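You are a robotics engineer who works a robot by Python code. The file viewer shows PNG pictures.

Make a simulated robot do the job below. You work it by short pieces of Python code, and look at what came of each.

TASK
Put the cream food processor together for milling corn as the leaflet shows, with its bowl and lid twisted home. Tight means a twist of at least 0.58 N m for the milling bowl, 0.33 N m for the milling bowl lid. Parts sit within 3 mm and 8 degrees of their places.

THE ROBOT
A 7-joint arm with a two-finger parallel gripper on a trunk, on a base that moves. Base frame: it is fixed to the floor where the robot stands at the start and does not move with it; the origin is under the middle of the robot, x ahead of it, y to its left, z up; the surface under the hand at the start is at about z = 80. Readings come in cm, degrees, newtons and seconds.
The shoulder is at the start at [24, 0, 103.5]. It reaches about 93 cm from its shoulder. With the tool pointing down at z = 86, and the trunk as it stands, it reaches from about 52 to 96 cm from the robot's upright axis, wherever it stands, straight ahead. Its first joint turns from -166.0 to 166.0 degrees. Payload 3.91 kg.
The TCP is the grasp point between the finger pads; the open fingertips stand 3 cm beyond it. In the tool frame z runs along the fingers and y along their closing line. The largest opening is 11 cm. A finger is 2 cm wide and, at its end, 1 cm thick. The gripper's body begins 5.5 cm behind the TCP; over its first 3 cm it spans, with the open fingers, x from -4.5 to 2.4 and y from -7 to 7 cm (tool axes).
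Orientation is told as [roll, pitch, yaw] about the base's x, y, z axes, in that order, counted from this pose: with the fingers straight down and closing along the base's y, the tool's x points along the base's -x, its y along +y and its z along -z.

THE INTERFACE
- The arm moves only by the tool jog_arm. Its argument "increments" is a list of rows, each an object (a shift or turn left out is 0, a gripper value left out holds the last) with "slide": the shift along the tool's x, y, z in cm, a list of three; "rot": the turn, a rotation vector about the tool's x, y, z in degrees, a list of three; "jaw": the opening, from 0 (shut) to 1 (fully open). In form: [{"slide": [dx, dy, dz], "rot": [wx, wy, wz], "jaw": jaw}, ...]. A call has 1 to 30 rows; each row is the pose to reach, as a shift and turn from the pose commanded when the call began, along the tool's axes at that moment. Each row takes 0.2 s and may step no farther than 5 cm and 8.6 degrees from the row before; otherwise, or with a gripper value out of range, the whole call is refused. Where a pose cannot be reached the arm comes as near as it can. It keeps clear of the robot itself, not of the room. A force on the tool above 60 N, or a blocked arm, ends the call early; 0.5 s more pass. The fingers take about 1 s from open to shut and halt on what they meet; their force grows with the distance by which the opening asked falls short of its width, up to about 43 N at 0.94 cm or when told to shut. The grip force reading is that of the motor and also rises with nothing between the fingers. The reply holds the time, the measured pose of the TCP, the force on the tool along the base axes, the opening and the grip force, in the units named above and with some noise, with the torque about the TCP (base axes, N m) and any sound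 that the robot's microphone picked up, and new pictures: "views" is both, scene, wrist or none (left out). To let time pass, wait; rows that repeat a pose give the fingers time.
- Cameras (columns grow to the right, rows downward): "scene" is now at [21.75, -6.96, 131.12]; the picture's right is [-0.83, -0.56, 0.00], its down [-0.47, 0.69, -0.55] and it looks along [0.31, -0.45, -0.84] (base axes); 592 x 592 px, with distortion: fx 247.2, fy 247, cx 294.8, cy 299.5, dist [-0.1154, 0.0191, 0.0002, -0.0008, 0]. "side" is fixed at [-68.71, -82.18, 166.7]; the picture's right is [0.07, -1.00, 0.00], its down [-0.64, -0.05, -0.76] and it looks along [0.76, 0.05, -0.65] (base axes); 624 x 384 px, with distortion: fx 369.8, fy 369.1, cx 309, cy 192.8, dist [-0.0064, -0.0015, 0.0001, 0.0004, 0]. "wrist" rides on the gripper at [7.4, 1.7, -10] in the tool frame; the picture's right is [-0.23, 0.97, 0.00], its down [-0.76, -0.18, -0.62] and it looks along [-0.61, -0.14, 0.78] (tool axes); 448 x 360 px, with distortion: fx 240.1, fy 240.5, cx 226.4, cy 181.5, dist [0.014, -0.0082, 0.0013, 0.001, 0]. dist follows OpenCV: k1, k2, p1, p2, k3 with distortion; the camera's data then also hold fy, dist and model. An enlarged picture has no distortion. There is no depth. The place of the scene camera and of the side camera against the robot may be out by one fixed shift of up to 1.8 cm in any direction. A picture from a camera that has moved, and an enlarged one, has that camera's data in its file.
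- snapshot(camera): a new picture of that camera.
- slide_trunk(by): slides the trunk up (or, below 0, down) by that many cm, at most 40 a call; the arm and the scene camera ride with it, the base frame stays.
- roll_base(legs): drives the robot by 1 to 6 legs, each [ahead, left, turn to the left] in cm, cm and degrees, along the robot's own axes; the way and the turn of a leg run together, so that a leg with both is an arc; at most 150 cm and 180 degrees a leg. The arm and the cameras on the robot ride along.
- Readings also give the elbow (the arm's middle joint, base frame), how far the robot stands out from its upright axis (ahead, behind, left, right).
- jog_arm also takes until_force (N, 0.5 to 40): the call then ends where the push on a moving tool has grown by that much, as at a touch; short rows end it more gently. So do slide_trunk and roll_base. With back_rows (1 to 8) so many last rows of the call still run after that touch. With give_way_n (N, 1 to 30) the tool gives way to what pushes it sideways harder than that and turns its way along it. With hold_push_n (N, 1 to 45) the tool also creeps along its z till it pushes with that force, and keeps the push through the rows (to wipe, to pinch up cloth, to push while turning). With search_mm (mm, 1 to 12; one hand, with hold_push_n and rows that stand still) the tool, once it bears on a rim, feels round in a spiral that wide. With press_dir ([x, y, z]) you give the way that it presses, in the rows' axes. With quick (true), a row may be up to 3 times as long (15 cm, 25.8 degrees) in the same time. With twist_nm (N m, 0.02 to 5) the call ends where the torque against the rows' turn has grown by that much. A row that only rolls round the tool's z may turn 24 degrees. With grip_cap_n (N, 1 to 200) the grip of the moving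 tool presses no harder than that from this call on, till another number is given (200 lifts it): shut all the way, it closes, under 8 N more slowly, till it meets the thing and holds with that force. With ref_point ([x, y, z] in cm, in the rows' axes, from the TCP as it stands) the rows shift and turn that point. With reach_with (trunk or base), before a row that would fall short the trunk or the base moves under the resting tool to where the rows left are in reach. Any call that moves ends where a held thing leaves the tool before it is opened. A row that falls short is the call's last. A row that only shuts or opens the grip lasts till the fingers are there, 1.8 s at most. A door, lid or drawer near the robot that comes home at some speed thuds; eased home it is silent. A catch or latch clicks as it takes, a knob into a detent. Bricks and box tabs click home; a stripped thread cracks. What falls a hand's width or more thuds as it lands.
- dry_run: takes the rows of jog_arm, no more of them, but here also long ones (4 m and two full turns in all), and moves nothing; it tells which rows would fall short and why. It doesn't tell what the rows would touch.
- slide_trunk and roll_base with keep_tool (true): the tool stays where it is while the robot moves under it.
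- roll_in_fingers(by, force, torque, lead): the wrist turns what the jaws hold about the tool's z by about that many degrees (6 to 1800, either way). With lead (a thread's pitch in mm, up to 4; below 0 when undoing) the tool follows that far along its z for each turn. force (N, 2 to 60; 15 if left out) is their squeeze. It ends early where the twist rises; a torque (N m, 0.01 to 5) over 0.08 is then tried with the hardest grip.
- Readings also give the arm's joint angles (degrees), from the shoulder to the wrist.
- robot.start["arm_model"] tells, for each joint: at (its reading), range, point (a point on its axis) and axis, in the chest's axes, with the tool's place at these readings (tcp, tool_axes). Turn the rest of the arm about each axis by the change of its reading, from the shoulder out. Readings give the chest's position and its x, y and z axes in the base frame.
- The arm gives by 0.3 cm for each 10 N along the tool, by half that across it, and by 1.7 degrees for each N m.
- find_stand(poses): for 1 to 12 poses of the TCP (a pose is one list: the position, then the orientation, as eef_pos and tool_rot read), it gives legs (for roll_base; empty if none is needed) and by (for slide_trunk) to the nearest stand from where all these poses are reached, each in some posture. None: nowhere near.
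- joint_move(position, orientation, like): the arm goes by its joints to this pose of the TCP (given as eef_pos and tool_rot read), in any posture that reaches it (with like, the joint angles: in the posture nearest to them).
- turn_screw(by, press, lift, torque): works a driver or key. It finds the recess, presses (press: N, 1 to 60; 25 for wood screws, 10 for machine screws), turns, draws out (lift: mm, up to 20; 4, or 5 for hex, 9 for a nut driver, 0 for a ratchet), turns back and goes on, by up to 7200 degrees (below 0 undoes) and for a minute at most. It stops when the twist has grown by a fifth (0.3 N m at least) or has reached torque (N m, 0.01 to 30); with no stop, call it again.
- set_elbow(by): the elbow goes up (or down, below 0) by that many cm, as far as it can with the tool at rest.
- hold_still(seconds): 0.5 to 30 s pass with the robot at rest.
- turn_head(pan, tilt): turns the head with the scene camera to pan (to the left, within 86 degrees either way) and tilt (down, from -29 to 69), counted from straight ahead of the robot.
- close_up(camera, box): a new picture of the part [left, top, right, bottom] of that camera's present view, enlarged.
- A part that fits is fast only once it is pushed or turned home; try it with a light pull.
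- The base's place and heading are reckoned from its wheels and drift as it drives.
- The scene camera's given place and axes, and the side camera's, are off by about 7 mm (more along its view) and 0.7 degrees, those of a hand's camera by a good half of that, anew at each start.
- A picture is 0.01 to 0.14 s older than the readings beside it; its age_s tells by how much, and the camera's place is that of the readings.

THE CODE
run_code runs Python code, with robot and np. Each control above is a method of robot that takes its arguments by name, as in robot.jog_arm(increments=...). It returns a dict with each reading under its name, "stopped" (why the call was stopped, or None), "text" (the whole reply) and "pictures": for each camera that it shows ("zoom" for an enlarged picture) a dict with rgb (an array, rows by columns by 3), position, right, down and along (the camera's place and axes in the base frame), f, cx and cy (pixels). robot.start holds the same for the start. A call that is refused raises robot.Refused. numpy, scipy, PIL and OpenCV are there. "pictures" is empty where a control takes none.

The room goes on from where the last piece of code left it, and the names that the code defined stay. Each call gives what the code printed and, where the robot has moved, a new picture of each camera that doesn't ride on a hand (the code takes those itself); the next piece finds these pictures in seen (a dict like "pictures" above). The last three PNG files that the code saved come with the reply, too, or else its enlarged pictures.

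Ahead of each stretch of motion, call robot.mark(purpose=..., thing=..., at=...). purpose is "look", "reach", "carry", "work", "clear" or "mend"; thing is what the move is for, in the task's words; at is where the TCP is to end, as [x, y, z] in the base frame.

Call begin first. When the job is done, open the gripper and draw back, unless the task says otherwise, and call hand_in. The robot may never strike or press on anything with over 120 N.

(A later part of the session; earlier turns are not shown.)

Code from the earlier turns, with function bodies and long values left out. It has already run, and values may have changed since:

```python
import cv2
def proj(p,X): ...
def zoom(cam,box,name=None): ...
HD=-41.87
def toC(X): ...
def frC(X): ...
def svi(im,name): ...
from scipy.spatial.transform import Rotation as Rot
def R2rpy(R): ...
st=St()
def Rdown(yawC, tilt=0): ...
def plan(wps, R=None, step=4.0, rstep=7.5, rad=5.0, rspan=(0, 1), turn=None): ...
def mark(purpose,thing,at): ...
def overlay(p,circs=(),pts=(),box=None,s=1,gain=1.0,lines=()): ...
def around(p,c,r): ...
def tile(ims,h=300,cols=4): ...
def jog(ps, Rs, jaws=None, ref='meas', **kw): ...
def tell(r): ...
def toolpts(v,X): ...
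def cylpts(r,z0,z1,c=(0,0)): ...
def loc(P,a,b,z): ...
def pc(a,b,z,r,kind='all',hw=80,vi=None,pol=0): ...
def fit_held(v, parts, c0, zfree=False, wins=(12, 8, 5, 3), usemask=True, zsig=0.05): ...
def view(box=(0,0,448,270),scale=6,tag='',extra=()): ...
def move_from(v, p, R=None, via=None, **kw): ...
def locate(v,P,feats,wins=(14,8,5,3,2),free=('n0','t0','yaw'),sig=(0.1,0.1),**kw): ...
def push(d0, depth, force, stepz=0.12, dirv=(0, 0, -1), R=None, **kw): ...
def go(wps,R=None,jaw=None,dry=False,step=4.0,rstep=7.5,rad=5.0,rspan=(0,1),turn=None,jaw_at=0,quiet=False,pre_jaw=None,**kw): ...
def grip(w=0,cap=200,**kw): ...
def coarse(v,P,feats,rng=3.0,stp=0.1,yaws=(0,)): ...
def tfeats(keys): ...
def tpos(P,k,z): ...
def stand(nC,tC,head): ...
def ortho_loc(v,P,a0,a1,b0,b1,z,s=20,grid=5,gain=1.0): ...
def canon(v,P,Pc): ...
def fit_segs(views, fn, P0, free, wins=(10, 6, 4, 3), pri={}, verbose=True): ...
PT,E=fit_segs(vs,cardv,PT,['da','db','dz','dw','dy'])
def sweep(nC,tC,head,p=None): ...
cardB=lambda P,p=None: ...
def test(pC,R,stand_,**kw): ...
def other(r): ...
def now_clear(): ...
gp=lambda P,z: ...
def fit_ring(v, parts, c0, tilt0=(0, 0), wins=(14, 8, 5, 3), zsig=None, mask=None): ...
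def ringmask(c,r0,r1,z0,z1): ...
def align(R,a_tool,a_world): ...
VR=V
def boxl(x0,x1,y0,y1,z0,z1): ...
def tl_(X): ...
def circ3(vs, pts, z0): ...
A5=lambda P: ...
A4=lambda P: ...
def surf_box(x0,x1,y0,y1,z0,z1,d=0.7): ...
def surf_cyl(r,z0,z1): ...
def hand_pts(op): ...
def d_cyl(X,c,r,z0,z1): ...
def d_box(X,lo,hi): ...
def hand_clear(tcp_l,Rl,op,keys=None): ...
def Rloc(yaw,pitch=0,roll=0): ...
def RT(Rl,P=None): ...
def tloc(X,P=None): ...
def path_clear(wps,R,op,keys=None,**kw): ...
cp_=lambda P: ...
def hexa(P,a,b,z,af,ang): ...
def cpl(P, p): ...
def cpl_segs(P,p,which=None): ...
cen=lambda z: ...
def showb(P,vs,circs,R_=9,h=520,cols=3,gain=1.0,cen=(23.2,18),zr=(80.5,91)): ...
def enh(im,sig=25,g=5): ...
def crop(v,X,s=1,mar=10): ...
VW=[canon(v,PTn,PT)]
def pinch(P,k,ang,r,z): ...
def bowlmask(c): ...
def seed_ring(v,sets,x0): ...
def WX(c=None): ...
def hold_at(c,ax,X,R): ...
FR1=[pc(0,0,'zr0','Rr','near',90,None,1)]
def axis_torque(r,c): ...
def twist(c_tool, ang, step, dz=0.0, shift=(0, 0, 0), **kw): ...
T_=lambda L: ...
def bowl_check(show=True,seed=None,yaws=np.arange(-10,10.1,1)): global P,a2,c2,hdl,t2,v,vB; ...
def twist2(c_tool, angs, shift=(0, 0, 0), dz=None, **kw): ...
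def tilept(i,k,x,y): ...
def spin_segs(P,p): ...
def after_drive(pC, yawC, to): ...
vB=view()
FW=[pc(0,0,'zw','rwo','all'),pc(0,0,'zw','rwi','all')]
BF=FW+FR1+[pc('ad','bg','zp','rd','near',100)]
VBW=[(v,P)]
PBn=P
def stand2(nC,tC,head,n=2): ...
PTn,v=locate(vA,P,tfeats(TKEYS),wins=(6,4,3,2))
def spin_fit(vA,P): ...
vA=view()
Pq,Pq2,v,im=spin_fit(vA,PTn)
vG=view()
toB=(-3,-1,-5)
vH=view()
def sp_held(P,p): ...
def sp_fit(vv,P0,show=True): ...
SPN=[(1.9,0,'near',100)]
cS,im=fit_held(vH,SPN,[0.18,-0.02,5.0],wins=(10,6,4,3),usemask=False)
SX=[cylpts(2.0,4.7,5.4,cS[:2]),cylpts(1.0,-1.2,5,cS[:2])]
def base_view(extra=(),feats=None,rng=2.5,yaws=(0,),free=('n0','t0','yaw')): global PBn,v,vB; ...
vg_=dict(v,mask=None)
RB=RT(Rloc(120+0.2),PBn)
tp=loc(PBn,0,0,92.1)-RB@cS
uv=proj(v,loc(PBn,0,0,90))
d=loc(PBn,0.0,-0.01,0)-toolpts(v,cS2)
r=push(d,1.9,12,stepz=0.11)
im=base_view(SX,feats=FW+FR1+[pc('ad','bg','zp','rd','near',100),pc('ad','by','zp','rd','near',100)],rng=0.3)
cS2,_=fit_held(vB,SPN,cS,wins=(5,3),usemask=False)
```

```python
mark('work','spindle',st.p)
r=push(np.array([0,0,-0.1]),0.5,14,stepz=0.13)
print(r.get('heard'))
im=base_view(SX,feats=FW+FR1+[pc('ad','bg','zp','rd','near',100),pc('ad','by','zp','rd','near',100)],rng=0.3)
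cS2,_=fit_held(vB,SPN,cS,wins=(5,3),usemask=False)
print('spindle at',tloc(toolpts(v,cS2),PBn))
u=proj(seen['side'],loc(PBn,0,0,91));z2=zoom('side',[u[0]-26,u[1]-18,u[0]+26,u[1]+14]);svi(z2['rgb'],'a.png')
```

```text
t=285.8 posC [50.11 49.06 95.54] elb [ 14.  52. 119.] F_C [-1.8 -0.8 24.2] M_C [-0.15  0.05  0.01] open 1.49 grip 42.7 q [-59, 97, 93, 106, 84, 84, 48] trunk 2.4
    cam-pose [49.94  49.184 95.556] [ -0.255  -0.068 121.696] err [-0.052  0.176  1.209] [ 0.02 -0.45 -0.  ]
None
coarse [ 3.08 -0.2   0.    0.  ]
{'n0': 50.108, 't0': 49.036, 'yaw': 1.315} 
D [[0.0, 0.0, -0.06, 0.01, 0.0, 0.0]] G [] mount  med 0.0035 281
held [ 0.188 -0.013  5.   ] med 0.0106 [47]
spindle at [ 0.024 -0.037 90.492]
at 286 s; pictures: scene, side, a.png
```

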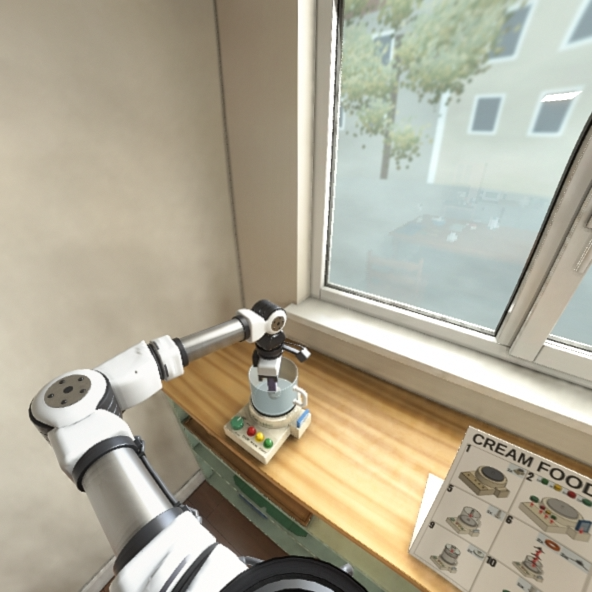

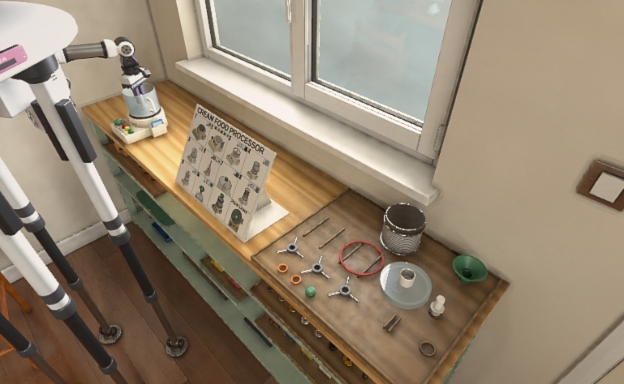

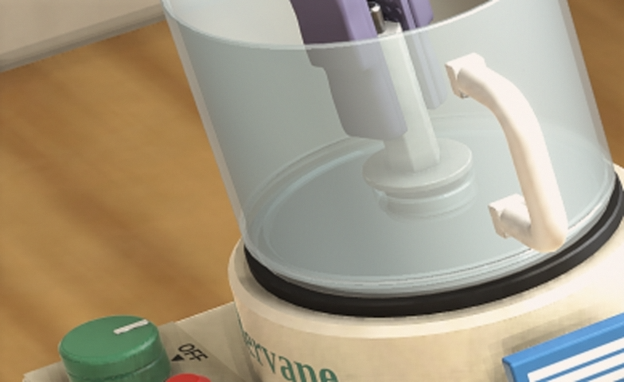

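```python
print({k:round(float(x),3) for k,x in PT.items() if k[0] in 'hsc'})
vsH=[VW[0],VW[1],VW[2],VR[5],VR[3]]
ims=[]
for k in('h1','h2','h3'):
    for v_ in vsH:
        c=proj(v_,tpos(PT,k,81.93));H_,W_=v_['rgb'].shape[:2]
        if 100<c[0]<W_-100 and 100<c[1]<H_-100 and v_['mask'](c[None])[0]:
            ims.append(ortho_loc(v_,PT,PT[k+'a']-5.2,PT[k+'a']+5.2,PT[k+'b']-5.2,PT[k+'b']+5.2,81.93,s=38,grid=100))
print(len(ims));svi(tile(ims[:12],h=395,cols=4),'a.png')
```

```text
{'ca': -9.96, 'cb': 5.824, 's1a': -10.235, 's1b': 16.987, 's2a': -10.101, 's2b': 11.507, 'h1a': -3.441, 'h1b': 20.638, 'h2a': -3.18, 'h2b': 10.177, 'h3a': -2.923, 'h3b': -0.279}
9
at 286 s; pictures: a.png
```

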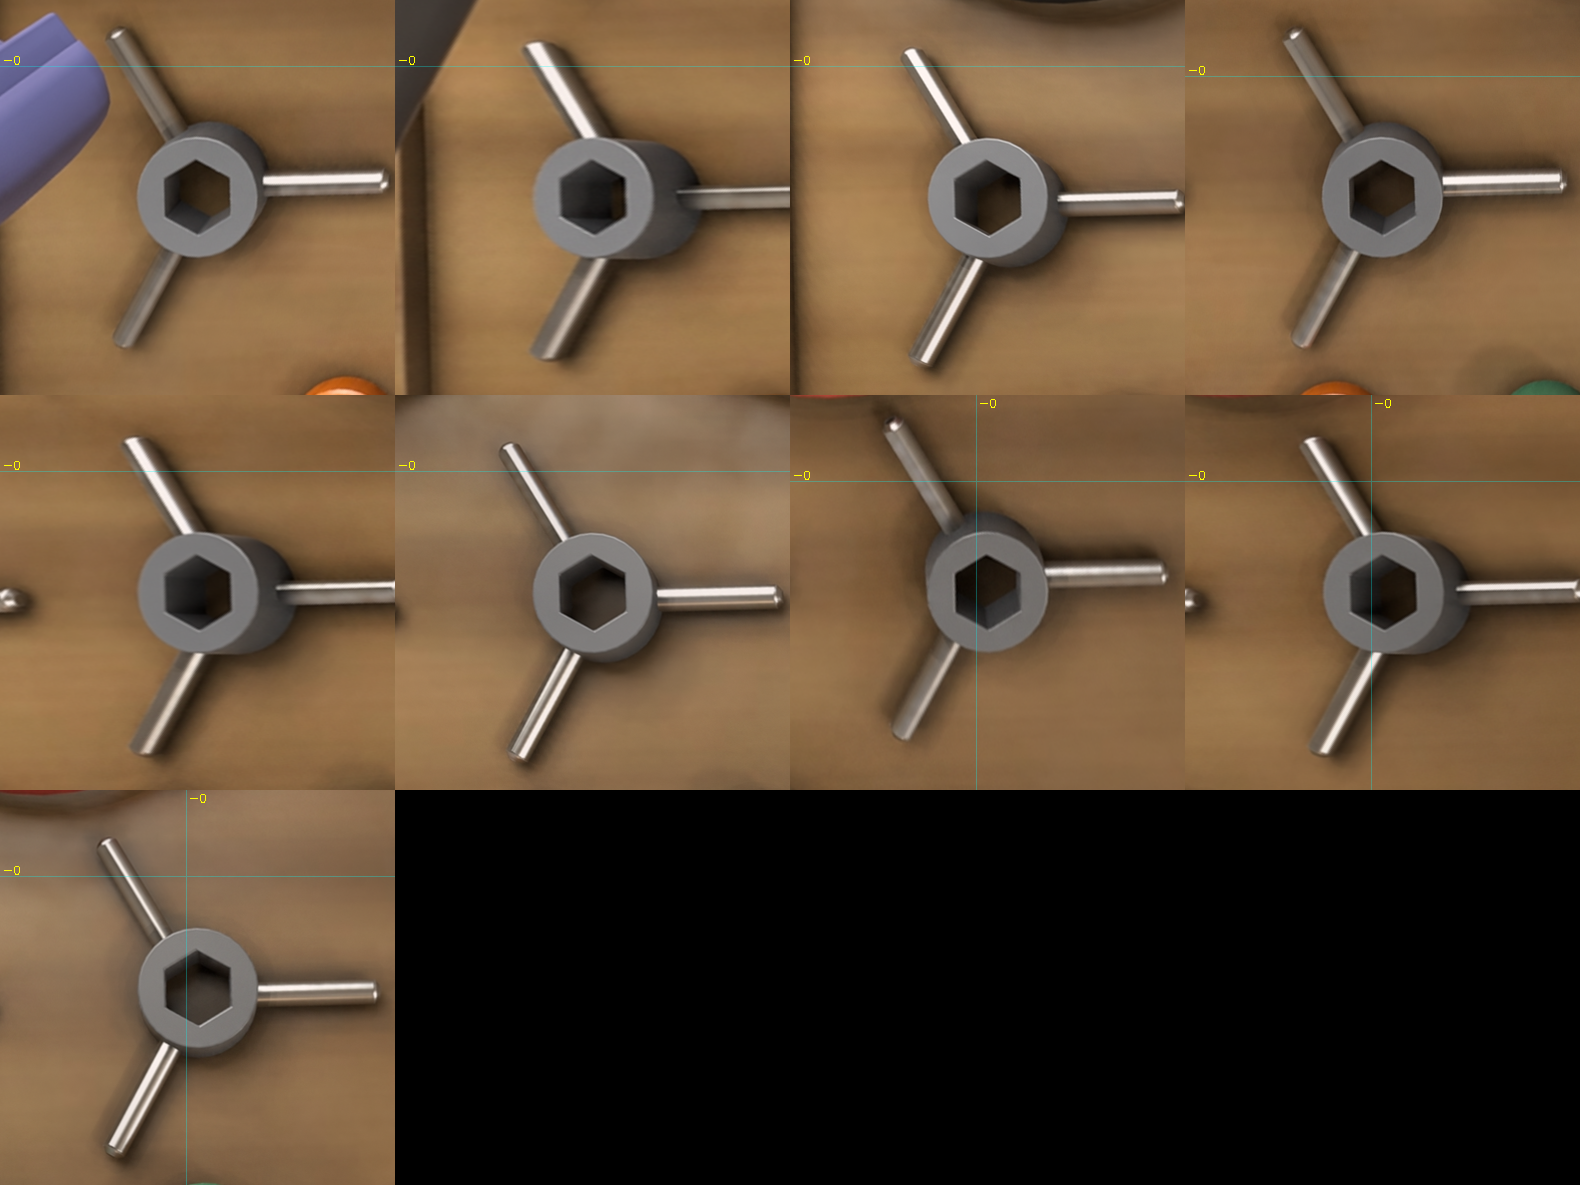

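```python
for to in [(-4,-40,-65),(-5,-45,-60),(-6,-50,-55),(-6,-55,-50),(-8,-50,-55),(-4,-30,-75)]:
    for pC in([51.6,-51.9,84.15],[51.8,-62.4,84.15],[44.8,-55,84.15]):
        test(pC,Rdown(90),to,qs=np.array([-65,92,98,115,90,82,30.]))
    print()
```

```text
(-4, -40, -65) q [-85, 89, 107, 133, 103, 79, 17] err 0.00 elbow [ 38. -19. 113.] {'upper': 13.7, 'fore': 4.3, 'hand': 5.3, 'cam': 17.4}
(-4, -40, -65) q [-66, 88, 106, 129, 101, 79, 3] err 0.00 elbow [ 47. -27. 112.] {'upper': 6.1, 'fore': 4.2, 'hand': 15.8, 'cam': 27.8}
(-4, -40, -65) q [-83, 89, 110, 144, 107, 79, 4] err 0.00 elbow [ 39. -20. 112.] {'upper': 12.6, 'fore': 8.6, 'hand': 8.7, 'cam': 21.5}

(-5, -45, -60) q [-85, 89, 107, 133, 103, 79, 22] err 0.00 elbow [ 35. -21. 113.] {'upper': 16.3, 'fore': 5.1, 'hand': 5.3, 'cam': 17.4}
(-5, -45, -60) q [-66, 88, 106, 130, 102, 79, 7] err 0.00 elbow [ 44. -28. 112.] {'upper': 8.2, 'fore': 5.5, 'hand': 15.8, 'cam': 27.8}
(-5, -45, -60) q [-84, 89, 110, 144, 107, 79, 10] err 0.00 elbow [ 35. -21. 112.] {'upper': 15.9, 'fore': 9.8, 'hand': 8.7, 'cam': 21.5}

(-6, -50, -55) q [-84, 89, 107, 132, 102, 78, 28] err 0.00 elbow [ 32. -22. 113.] {'upper': 18.9, 'fore': 5.9, 'hand': 5.3, 'cam': 17.4}
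(-6, -50, -55) q [-67, 88, 106, 131, 102, 79, 11] err 0.00 elbow [ 42. -29. 112.] {'upper': 10.6, 'fore': 7.0, 'hand': 15.8, 'cam': 27.8}
(-6, -50, -55) q [-85, 89, 110, 144, 107, 79, 17] err 0.00 elbow [ 32. -22. 112.] {'upper': 19.3, 'fore': 10.9, 'hand': 8.7, 'cam': 21.5}

(-6, -55, -50) q [-84, 89, 107, 132, 102, 78, 33] err 0.00 elbow [ 30. -24. 113.] {'upper': 21.0, 'fore': 6.5, 'hand': 5.3, 'cam': 17.4}
(-6, -55, -50) q [-67, 88, 107, 132, 102, 79, 15] err 0.00 elbow [ 39. -29. 112.] {'upper': 12.6, 'fore': 8.1, 'hand': 15.8, 'cam': 27.8}
(-6, -55, -50) q [-87, 89, 110, 144, 107, 79, 23] err 0.00 elbow [ 28. -24. 112.] {'upper': 22.2, 'fore': 11.8, 'hand': 8.7, 'cam': 21.5}

(-8, -50, -55) q [-82, 89, 106, 128, 101, 78, 29] err 0.00 elbow [ 31. -23. 113.] {'upper': 19.6, 'fore': 6.1, 'hand': 5.3, 'cam': 17.4}
(-8, -50, -55) q [-65, 88, 106, 127, 101, 79, 14] err 0.00 elbow [ 40. -29. 112.] {'upper': 11.9, 'fore': 7.7, 'hand': 15.8, 'cam': 27.8}
(-8, -50, -55) q [-84, 89, 109, 140, 106, 79, 18] err 0.00 elbow [ 31. -23. 112.] {'upper': 20.2, 'fore': 11.2, 'hand': 8.7, 'cam': 21.5}

(-4, -30, -75) q [-83, 89, 106, 128, 101, 78, 10] err 0.00 elbow [ 42. -18. 113.] {'upper': 10.3, 'fore': 3.3, 'hand': 5.3, 'cam': 17.4}
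(-4, -30, -75) q [-65, 88, 104, 121, 99, 78, 0] err 0.00 elbow [ 49. -27. 112.] {'upper': 4.5, 'fore': 3.2, 'hand': 15.8, 'cam': 27.8}
(-4, -30, -75) q [-79, 89, 108, 138, 104, 79, -4] err 0.00 elbow [ 44. -20. 112.] {'upper': 8.8, 'fore': 7.1, 'hand': 8.7, 'cam': 21.5}
at 286 s; pictures: none, as the robot has not moved
```

```python
def release(jaw,up=0.0,rows=2,dC=(0,0)):
    # take the push off, then open
    p=st.cp+frC([dC[0],dC[1],up]);ps=([p] if up>0.3 else [])+[p]*rows
    r=jog(ps,[st.cR]*len(ps),([None] if up>0.3 else [])+[jaw/11]*rows,ref='cmd');return r
toH=(-5,-45,-60)
top,yw=after_drive([51.5,-54,112.5],91.5,toH);print(toC(top),yw)
mark('clear','spindle',top)
p=st.cp+[0,0,1.0]
ps0=[p,p,p];jw=[None,3.0/11,3.0/11]
def go_after(ps0,jw0,wps,R,jaw=None,jaw_at=0.3,**kw):
    # some first rows (unloading, opening) and then a flowing path, in one call
    st.p,st.R=ps0[-1].copy(),st.cR.copy();ps,Rs=plan(wps,R,**kw);ps=list(ps)
    jaws=[(jaw/11. if (jaw is not None and i>=jaw_at*len(ps)) else None) for i in range(len(ps))]
    r=jog(list(ps0)+ps,[st.cR]*len(ps0)+Rs,list(jw0)+jaws,ref='cmd');tell(r);return r
r=go_after(ps0,jw,[p+[0,0,10],top],Rdown(yw),jaw=4.6,jaw_at=0.5,rspan=(0.4,1),rad=4)
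sweep(*toH)
im=base_view(feats=FW+FR1+[pc('ad','bg','zp','rd','near',100)],rng=0.5);VBW.append((v,dict(PBn)));svi(im,'a.png')
```

```text
[ 34.789  42.168 112.5  ] 145.21426966600808
t=288.9 posC [ 34.63  42.25 112.68] elb [ -1.  46. 128.] F_C [-0.2  0.5 -0.8] M_C [ 0.05  0.   -0.01] open 4.6 grip 0.1 q [-86, 111, 66, 128, 60, 94, 24] trunk 2.4
    cam-pose [ 34.612  42.28  112.637] [ -0.18   -0.167 145.035] err [-0.177  0.112  0.137] [ 0.2  -0.14 -0.18]
swing: max n 56.7, nearest to leaflet top 2.0, end [ 51.6 -53.2]
coarse [ 2.78 -0.2   0.1   0.  ]
{'n0': 49.947, 't0': 49.101, 'yaw': 1.071} 
D [[0.0, 0.0, -0.04, -0.01, 0.02, 0.0]] G [] mount  med 0.0044 199
at 289 s; pictures: scene, side, a.png
```

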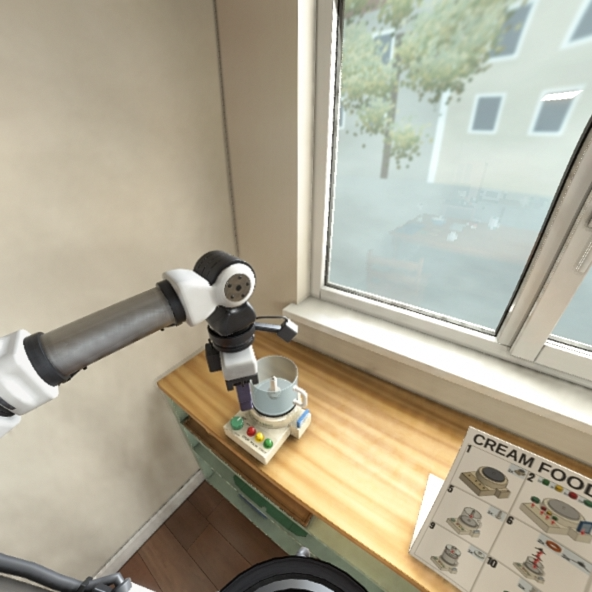

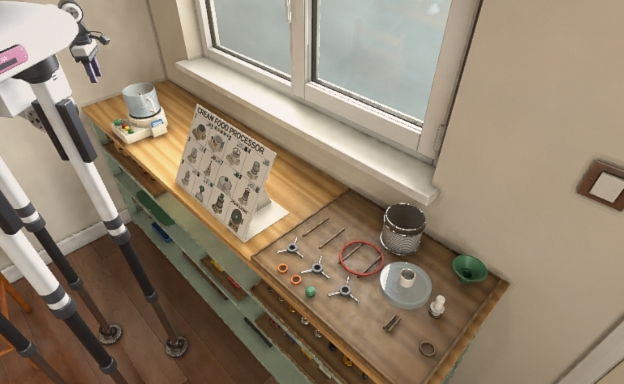

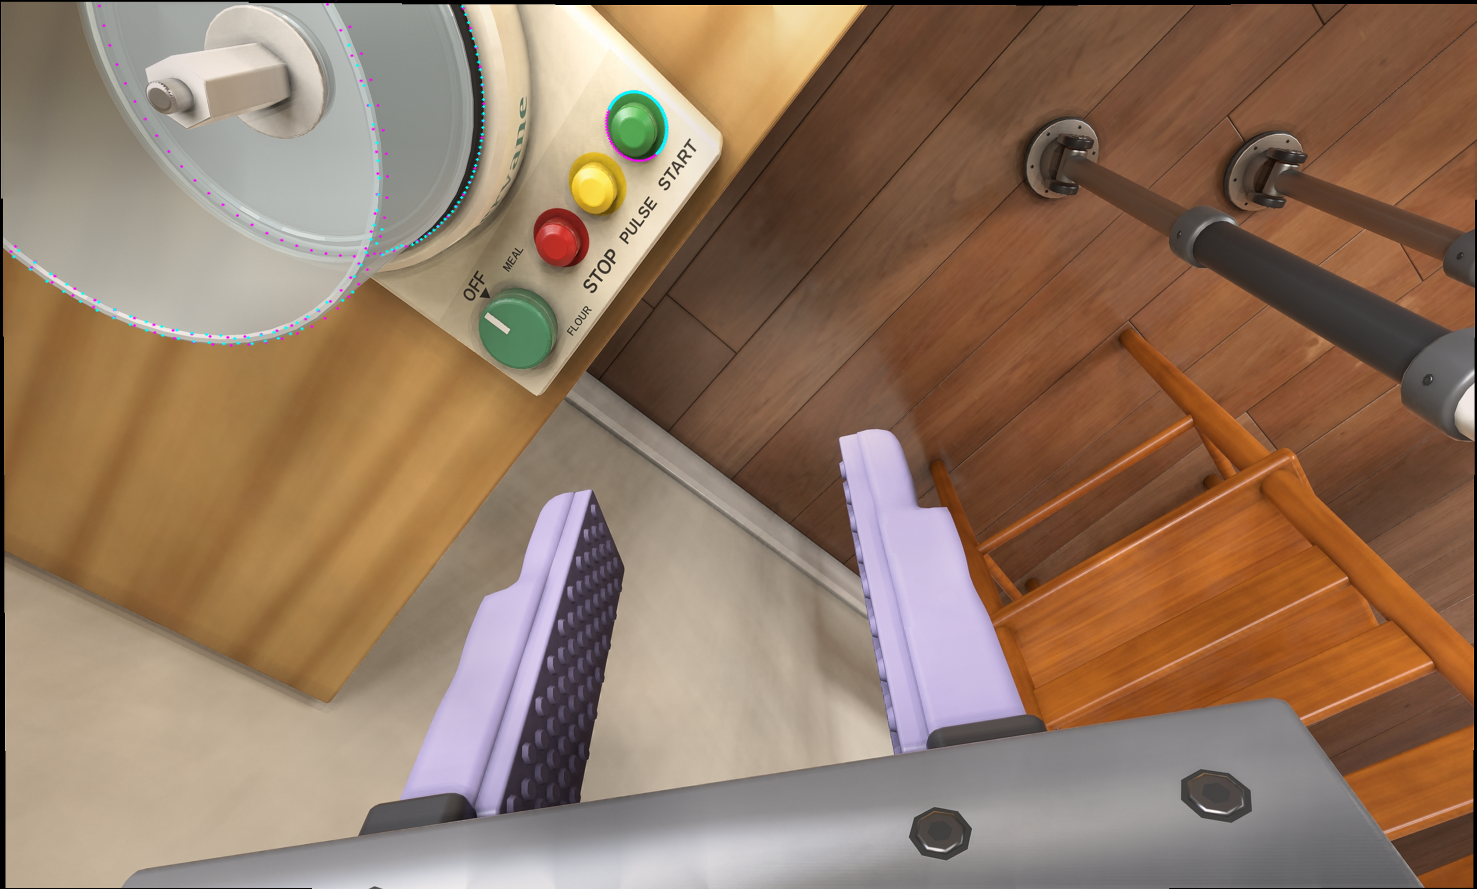

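```python
vSp,PSp=v,dict(PBn)
TKEYS=['c','s1','s2','h1','h2','h3','rr','rri']
mark('reach','beater',tpos(PTn,'h1',84.15))
r=stand(*toH)
def tray_view(extra=(),keys=None,rng=3.0):
    global vA,PTn,v
    F_=tfeats(TKEYS if keys is None else keys)
    vA=view(extra=extra);P=coarse(vA,PTn,F_,rng=rng);PTn,v=locate(vA,P,F_,wins=(6,4,3,2))
    return overlay(v,[f[0](PTn) for f in F_],v['E'],s=0.55)
svi(tray_view(),'a.png');VW.append(canon(v,PTn,PT));now_clear()
```

```text
peak n 1.2
t=293.1 posC [ 49.32 -51.1  112.57] elb [ 31. -20. 128.] F_C [0. 0. 0.] M_C [-0.01 -0.02 -0.01] open 4.6 grip 0.0 q [-86, 111, 66, 127, 60, 95, 24] trunk 2.4
    cam-pose [ 49.297 -50.955 112.591] [-0.17  -0.047 91.52 ] err [-0.015  0.209  0.137] [ 0.01 -0.25 -0.18]
baseC [ -7.225 -43.284] -59.2
coarse [ 1.15 -0.4  -0.2   0.  ]
{'n0': 52.288, 't0': -69.848, 'yaw': 0.551} 
D [[0.0, -0.0, -0.02, 0.0, 0.01, 0.0]] G [] mount  med 0.0087 167
clear {'upper': 26.1, 'fore': 22.5, 'hand': 11.9, 'cam': 25.4}
at 293 s; pictures: scene, side, a.png
```

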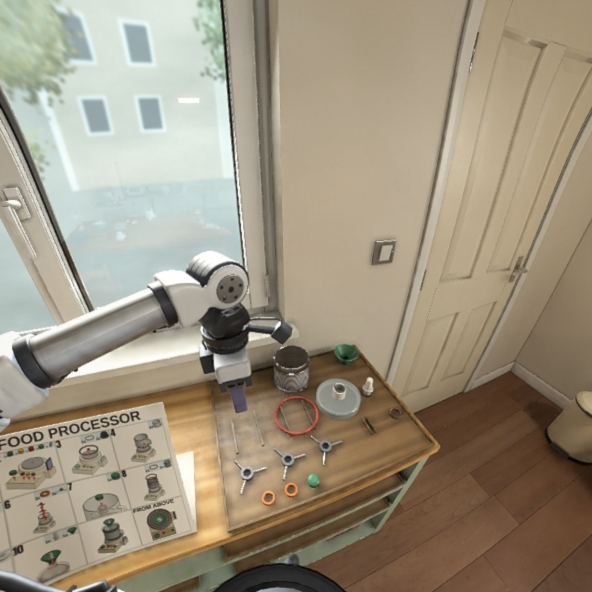

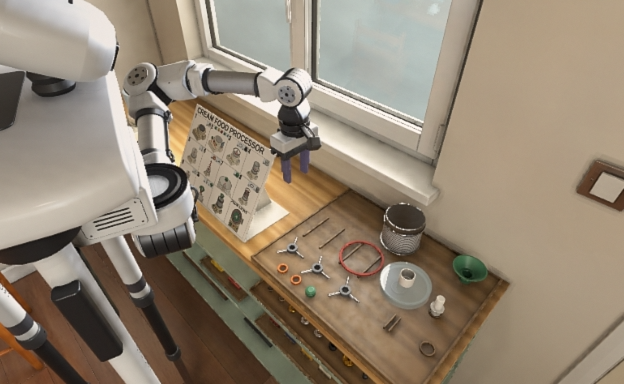

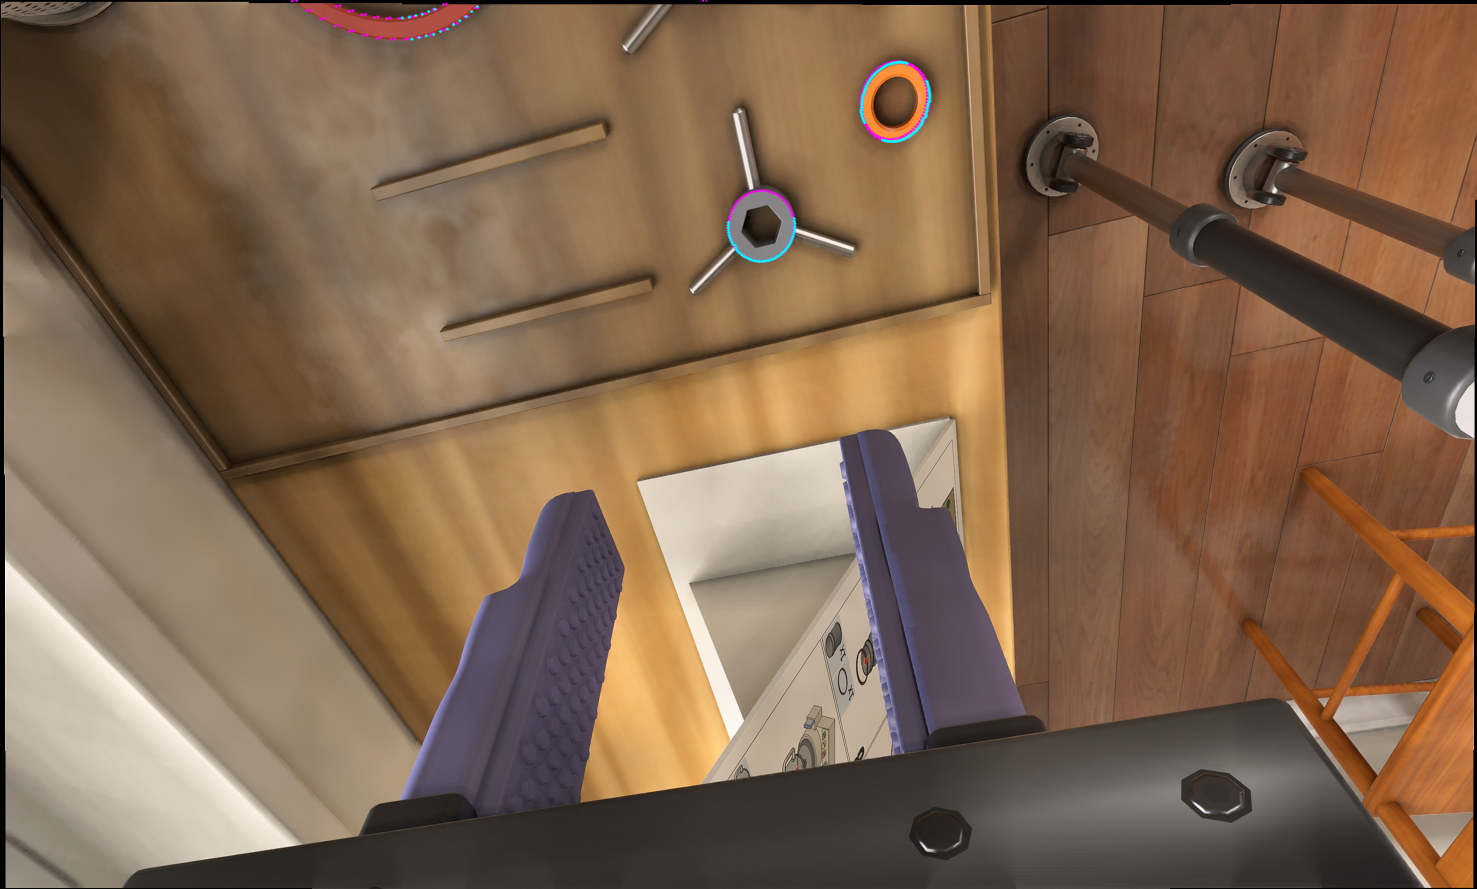

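```python
def hub_pose(P,k,yaw,z,ang=1.65):
    # TCP beside the hub's axis, toward the arm that runs between the fingers
    R=RT(Rloc(yaw+ang),P);s=1 if round((yaw-90)/60)%2==0 else -1
    return tpos(P,k,z)+R[:,0]*0.58*s,R
G,RG=hub_pose(PTn,'h1',90,84.15)
r=move_from(v,G+[0,0,1.9],RG,via=[G+[0,0,9]],step=3.8);now_clear()
def hub_segs(k):
    return lambda P,p:hexa(P,P[k+'a'],P[k+'b'],81.93,P['haf'],P['hang'])
def hub_fit(k):
    global vA,v,Pq
    vA=view();Pq,v=locate(vA,PTn,[pc(k+'a',k+'b',81.93,1.568,'far',100)],wins=(16,10,6,4,3),free=(k+'a',k+'b'),sig=(0.02,0.02),n=80)
    Pq2,E=fit_segs([v],hub_segs(k),dict(Pq,haf=1.74,hang=1.65),[k+'a',k+'b','haf','hang'],wins=(5,3))
    Pq['hang']=Pq2['hang'];print('tcp',tloc(v['tp']))
    return overlay(v,[(tpos(Pq,k,81.93),1.568),(tpos(Pq,k,80.78),1.568)],v['E'],lines=[np.array(s) for s in hub_segs(k)(Pq2,v)],box=around(v,tpos(Pq,k,82.5),5),s=1.2)
svi(hub_fit('h1'),'a.png')
```

```text
t=295.2 posC [ 48.82 -49.81  85.93] elb [ 34. -19. 116.] F_C [ 0.6 -0.1 -0.5] M_C [ 0.01 -0.01 -0.01] open 4.6 grip 0.0 q [-83, 94, 106, 135, 99, 75, 18] trunk 2.4
    cam-pose [ 48.948 -49.768  85.922] [ 0.007 -0.171 91.996] err [ 0.27   0.206 -0.024] [ 0.15 -0.34 -0.38]
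clear {'upper': 17.0, 'fore': 6.0, 'hand': 5.5, 'cam': 17.7}
{'h1a': -3.487, 'h1b': 20.641} 
D [[0.0, 0.0, 0.0, 0.0, 0.0, -0.0]] G [] mount  med 0.0042 80
{'h1a': -3.478, 'h1b': 20.652, 'haf': 1.73, 'hang': 1.283} med px 0.31 88
tcp [-3.197 20.094 85.929]
at 295 s; pictures: scene, side, a.png
```

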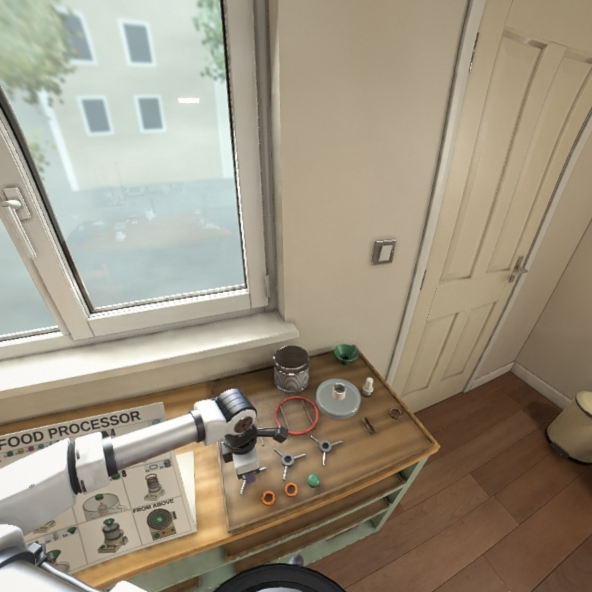

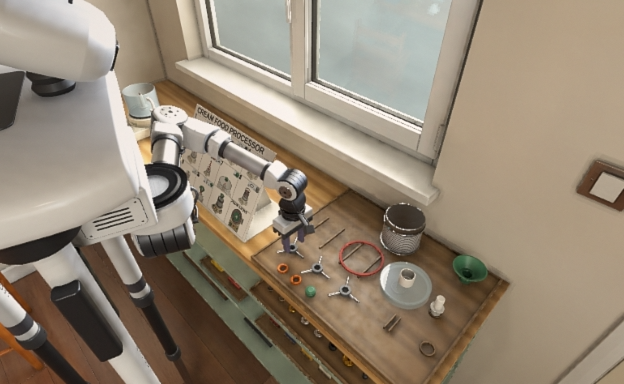

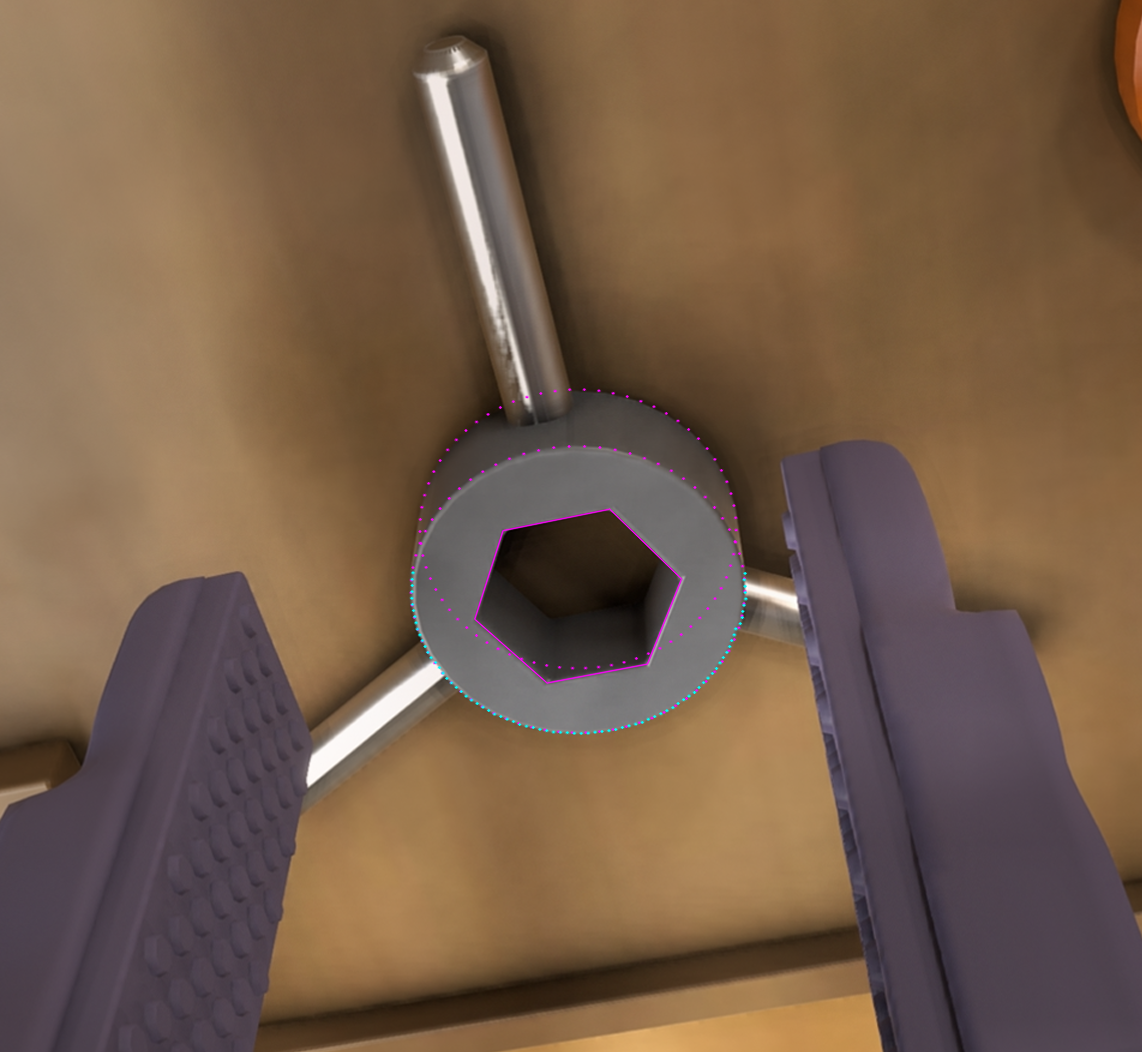

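```python
G,RG=hub_pose(Pq,'h1',90,84.12,Pq['hang'])
r=move_from(v,G,RG,step=1.0,jaw=4.0)
r=grip(0,200)
def bt_segs(P,p):
    A=Rot.from_rotvec(np.radians([P['tx'],P['ty'],0])).as_matrix();c=np.array([P['x'],P['y'],P['z']])
    X=lambda r_,a,h:toolpts(p,c+A@np.array([r_*np.cos(np.radians(a)),r_*np.sin(np.radians(a)),-h]))
    rh=1.73/np.sqrt(3);an=P['ang']
    return [(X(rh,an+30+60*i,0),X(rh,an+90+60*i,0)) for i in range(6)]+[(X(1.568,a,0),X(1.568,a+10,0)) for a in range(130,240,10)]+[(X(1.568,a,-1.15),X(1.568,a+10,-1.15)) for a in list(range(-55,-15,10))+list(range(20,60,10))]
def bt_fit(vv,P0,free=('x','y','ang'),wins=(8,5,3)):
    vv=dict(vv,mask=None);Ps,E=fit_segs([vv],bt_segs,P0,list(free),wins=wins)
    uv=proj(vv,toolpts(vv,cylpts(3.2,1,4,(0.8,0))));return Ps,overlay(vv,pts=[e for e in E[0] if len(e)],lines=[np.array(s) for s in bt_segs(Ps,vv)],box=[*uv.min(0),*uv.max(0)],s=1.3,gain=1.3)
vG=view();c0=vG['tR'].T@(tpos(Pq,'h1',81.93)-vG['tp']);print(c0)
Pt,im=bt_fit(vG,dict(x=c0[0],y=0.,z=c0[2],tx=0.,ty=0.,ang=0.),free=('x','y','z','ang'),wins=(14,8,5,3));svi(im,'a.png')
```

```text
t=296.2 posC [ 48.57 -49.86  84.1 ] elb [ 34. -19. 115.] F_C [0.1 0.6 0.3] M_C [-0.02 -0.03  0.  ] open 4.0 grip 0.0 q [-83, 93, 109, 135, 102, 74, 18] trunk 2.4
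    cam-pose [ 48.76  -49.855  84.172] [-0.001 -0.166 92.104] err [0.359 0.153 0.034] [ 0.28 -0.45 -0.11]
t=297.2 posC [ 48.58 -49.87  84.08] elb [ 34. -19. 115.] F_C [ 0.4 -0.   0.1] M_C [ 0.03 -0.    0.02] open 3.09 grip 42.7 q [-83, 93, 109, 135, 102, 74, 18] trunk 2.4
     {'mean force': [0.02, -0.03, 0.11]}
    cam-pose [ 48.76  -49.871  84.151] [-0.001 -0.158 92.103] err [0.359 0.138 0.013] [ 0.27 -0.44 -0.12]
[-0.626  0.061  2.194]
{'x': -0.587, 'y': 0.005, 'z': 2.235, 'ang': 0.071} med px 0.3 354
at 297 s; pictures: scene, side, a.png
```

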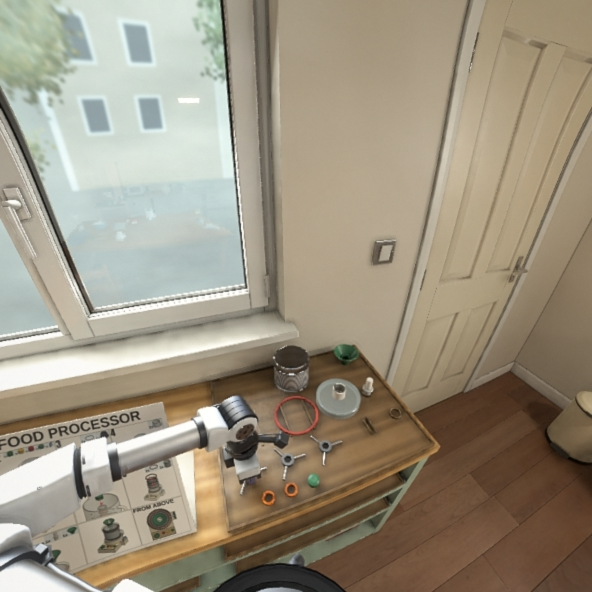

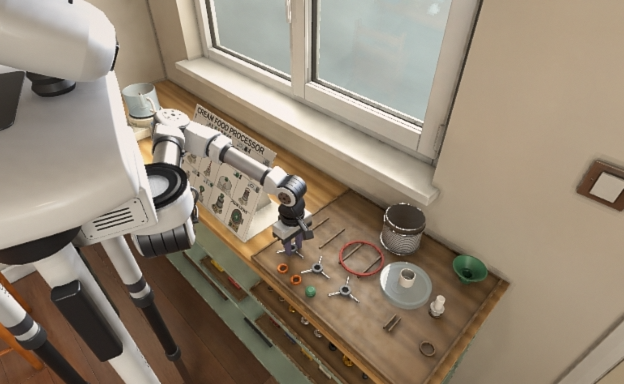

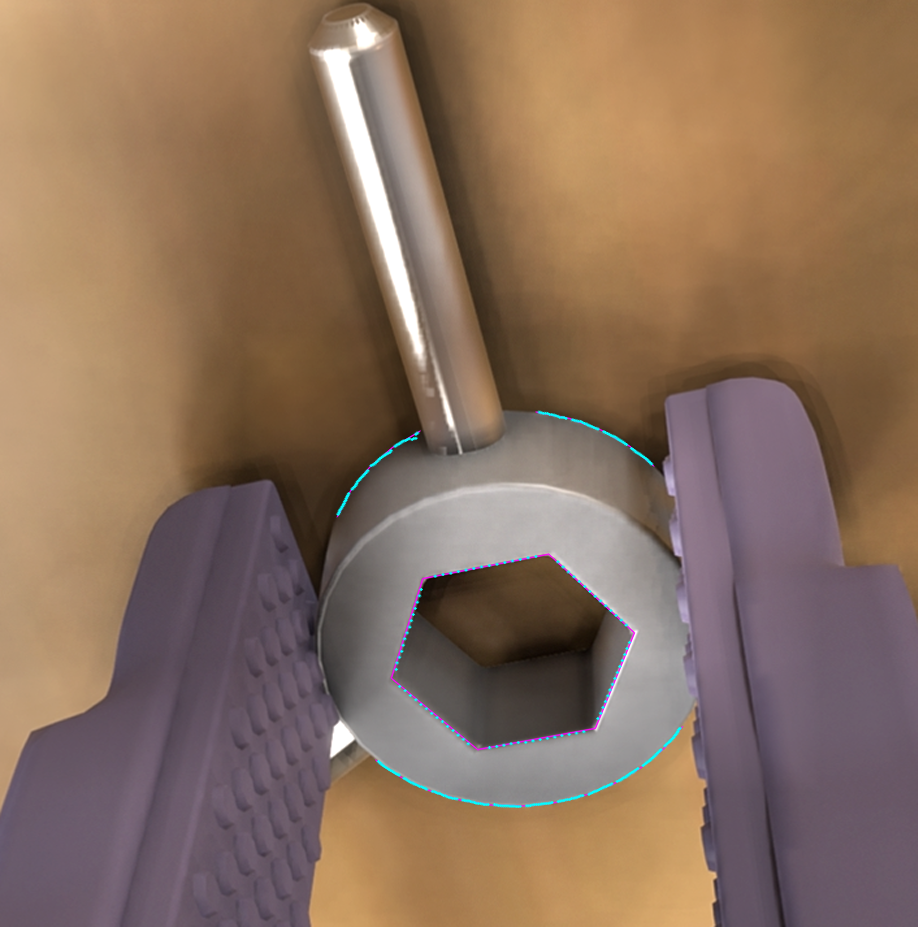

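```python
TKEYS.remove('h1')
def carry(thing,yaw,z=108.5,pB=(52.5,46.8),at_z=94,up=7):
    top,yw=after_drive([pB[0],pB[1],z],yaw+PBn['yaw'],toB)
    mark('carry',thing,loc(PBn,0,0,at_z))
    r=go([st.cp+[0,0,up],top],Rdown(yw),rspan=(0.2,1),step=3.8);sweep(*toB);return r
carry('beater',90)
vH=view();Pt2,im=bt_fit(vH,Pt,free=('x','y','ang','tx','ty'),wins=(5,3));svi(im,'a.png')
```

```text
t=300.0 posC [ 64.07 -60.2  108.81] elb [ 45. -30. 124.] F_C [-0.4  0.2 -0.7] M_C [-0.01  0.04  0.  ] open 3.09 grip 43.3 q [-58, 106, 80, 100, 73, 96, 82] trunk 2.4
    cam-pose [ 64.1   -60.054 108.824] [ 0.037 -0.268 36.184] err [0.099 0.304 0.324] [ 0.01 -0.27 -0.14]
swing: max n 73.8, nearest to leaflet top 11.4, end [52.  47.3]
{'x': -0.589, 'y': 0.007, 'ang': 0.224, 'tx': 0.324, 'ty': 0.07} med px 0.27 353
at 300 s; pictures: scene, side, a.png
```

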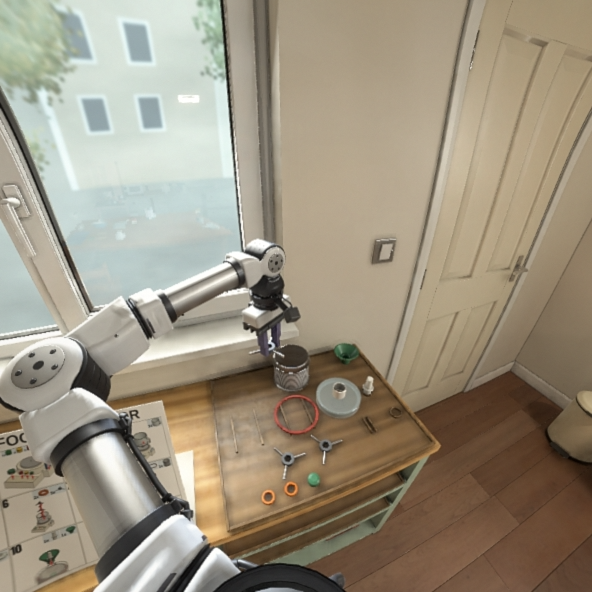

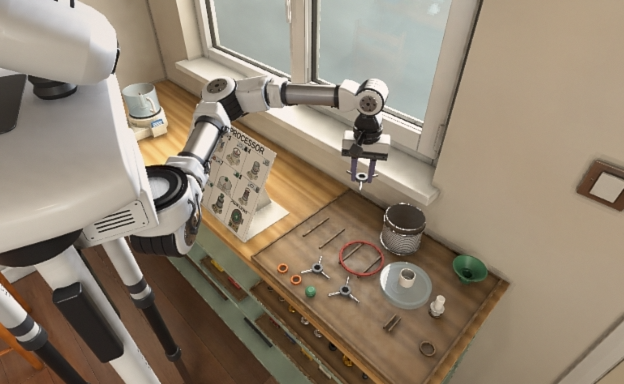

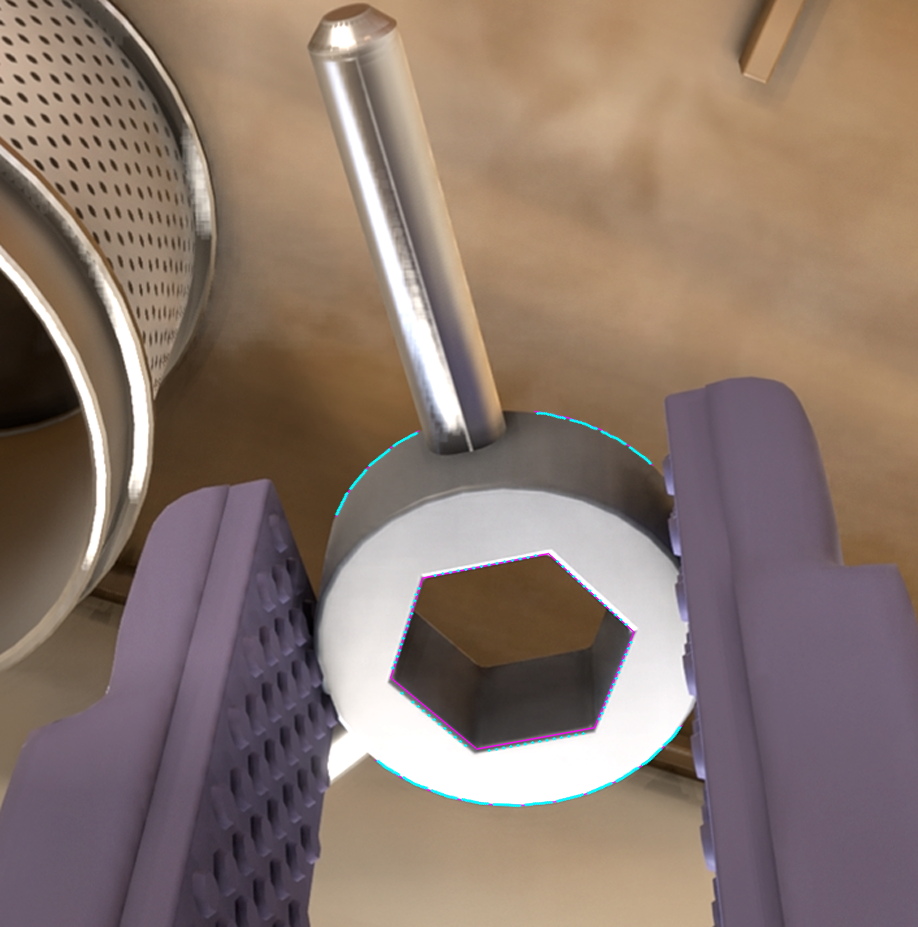

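```python
r=stand(*toB)
def BX(Pt):
    c=np.array([Pt['x'],Pt['y'],Pt['z']]);s=1 if Pt['x']<0 else -1;out=[cylpts(1.65,c[2]-0.05,c[2]+1.25,c[:2])]
    for a in(0,120,240):
        d=np.array([s*np.cos(np.radians(a)),np.sin(np.radians(a)),0]);n_=np.array([-d[1],d[0],0]);out.append(np.array([c+d*r_+n_*w_+[0,0,h] for r_ in(1,5) for w_ in(-.4,.4) for h in(0.2,1.0)]))
    return out
BF=FW+FR1+[pc('ad','bg','zp','rd','near',100),pc('ad','by','zp','rd','near',100),pc('ad','br','zp','rd','near',100)]
im=base_view(BX(Pt),yaws=(-0.7,0,0.7));svi(im,'a.png')
def top_segs(P,p): return hexa(P,P['ta'],P['tb'],P['tz'],1.61,P['tang'])
def top_fit(v,P,free=('ta','tb','tang'),wins=(6,4,3)):
    Pq,E=fit_segs([v],top_segs,P,list(free),wins=wins)
    return Pq,overlay(v,[(loc(Pq,Pq['ta'],Pq['tb'],Pq['tz']+0.85),0.4),(loc(Pq,0,0,Pq['tz']-5.17),1.9)],[e for e in E[0] if len(e)],lines=[np.array(s) for s in top_segs(Pq,v)],box=around(v,loc(P,0,0,95),3.2),s=2)
Pq0,i0=top_fit(vSp,dict(PSp,ta=0.,tb=0.,tz=95.64,tang=0.3))
Pq,i1=top_fit(v,dict(PBn,ta=0.,tb=0.,tz=95.64,tang=0.3));svi(tile([i0,i1],h=700,cols=2),'b.png')
```

```text
peak n 1.7
t=303.8 posC [ 50.25  48.79 108.83] elb [ 14.  50. 124.] F_C [-0.2  0.1  0.2] M_C [-0.05 -0.    0.  ] open 3.05 grip 43.6 q [-58, 106, 80, 100, 73, 96, 82] trunk 2.8
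    cam-pose [ 50.286  48.751 108.725] [ 0.206 -0.318 90.206] err [-0.187  0.259  0.324] [ 0.22 -0.15 -0.14]
baseC [-5.716  1.403] -5.2
coarse [ 3.64 -0.2   0.    0.  ]
{'n0': 49.807, 't0': 49.144, 'yaw': 1.638} 
D [[0.0, 0.0, -0.03, -0.08, -0.11, -0.0]] G [] mount  med 0.0106 397
{'ta': 0.058, 'tb': 0.021, 'tang': -0.068} med px 0.87 61
{'ta': -0.02, 'tb': -0.01, 'tang': -0.106} med px 0.75 70
at 304 s; pictures: scene, side, a.png, b.png
```

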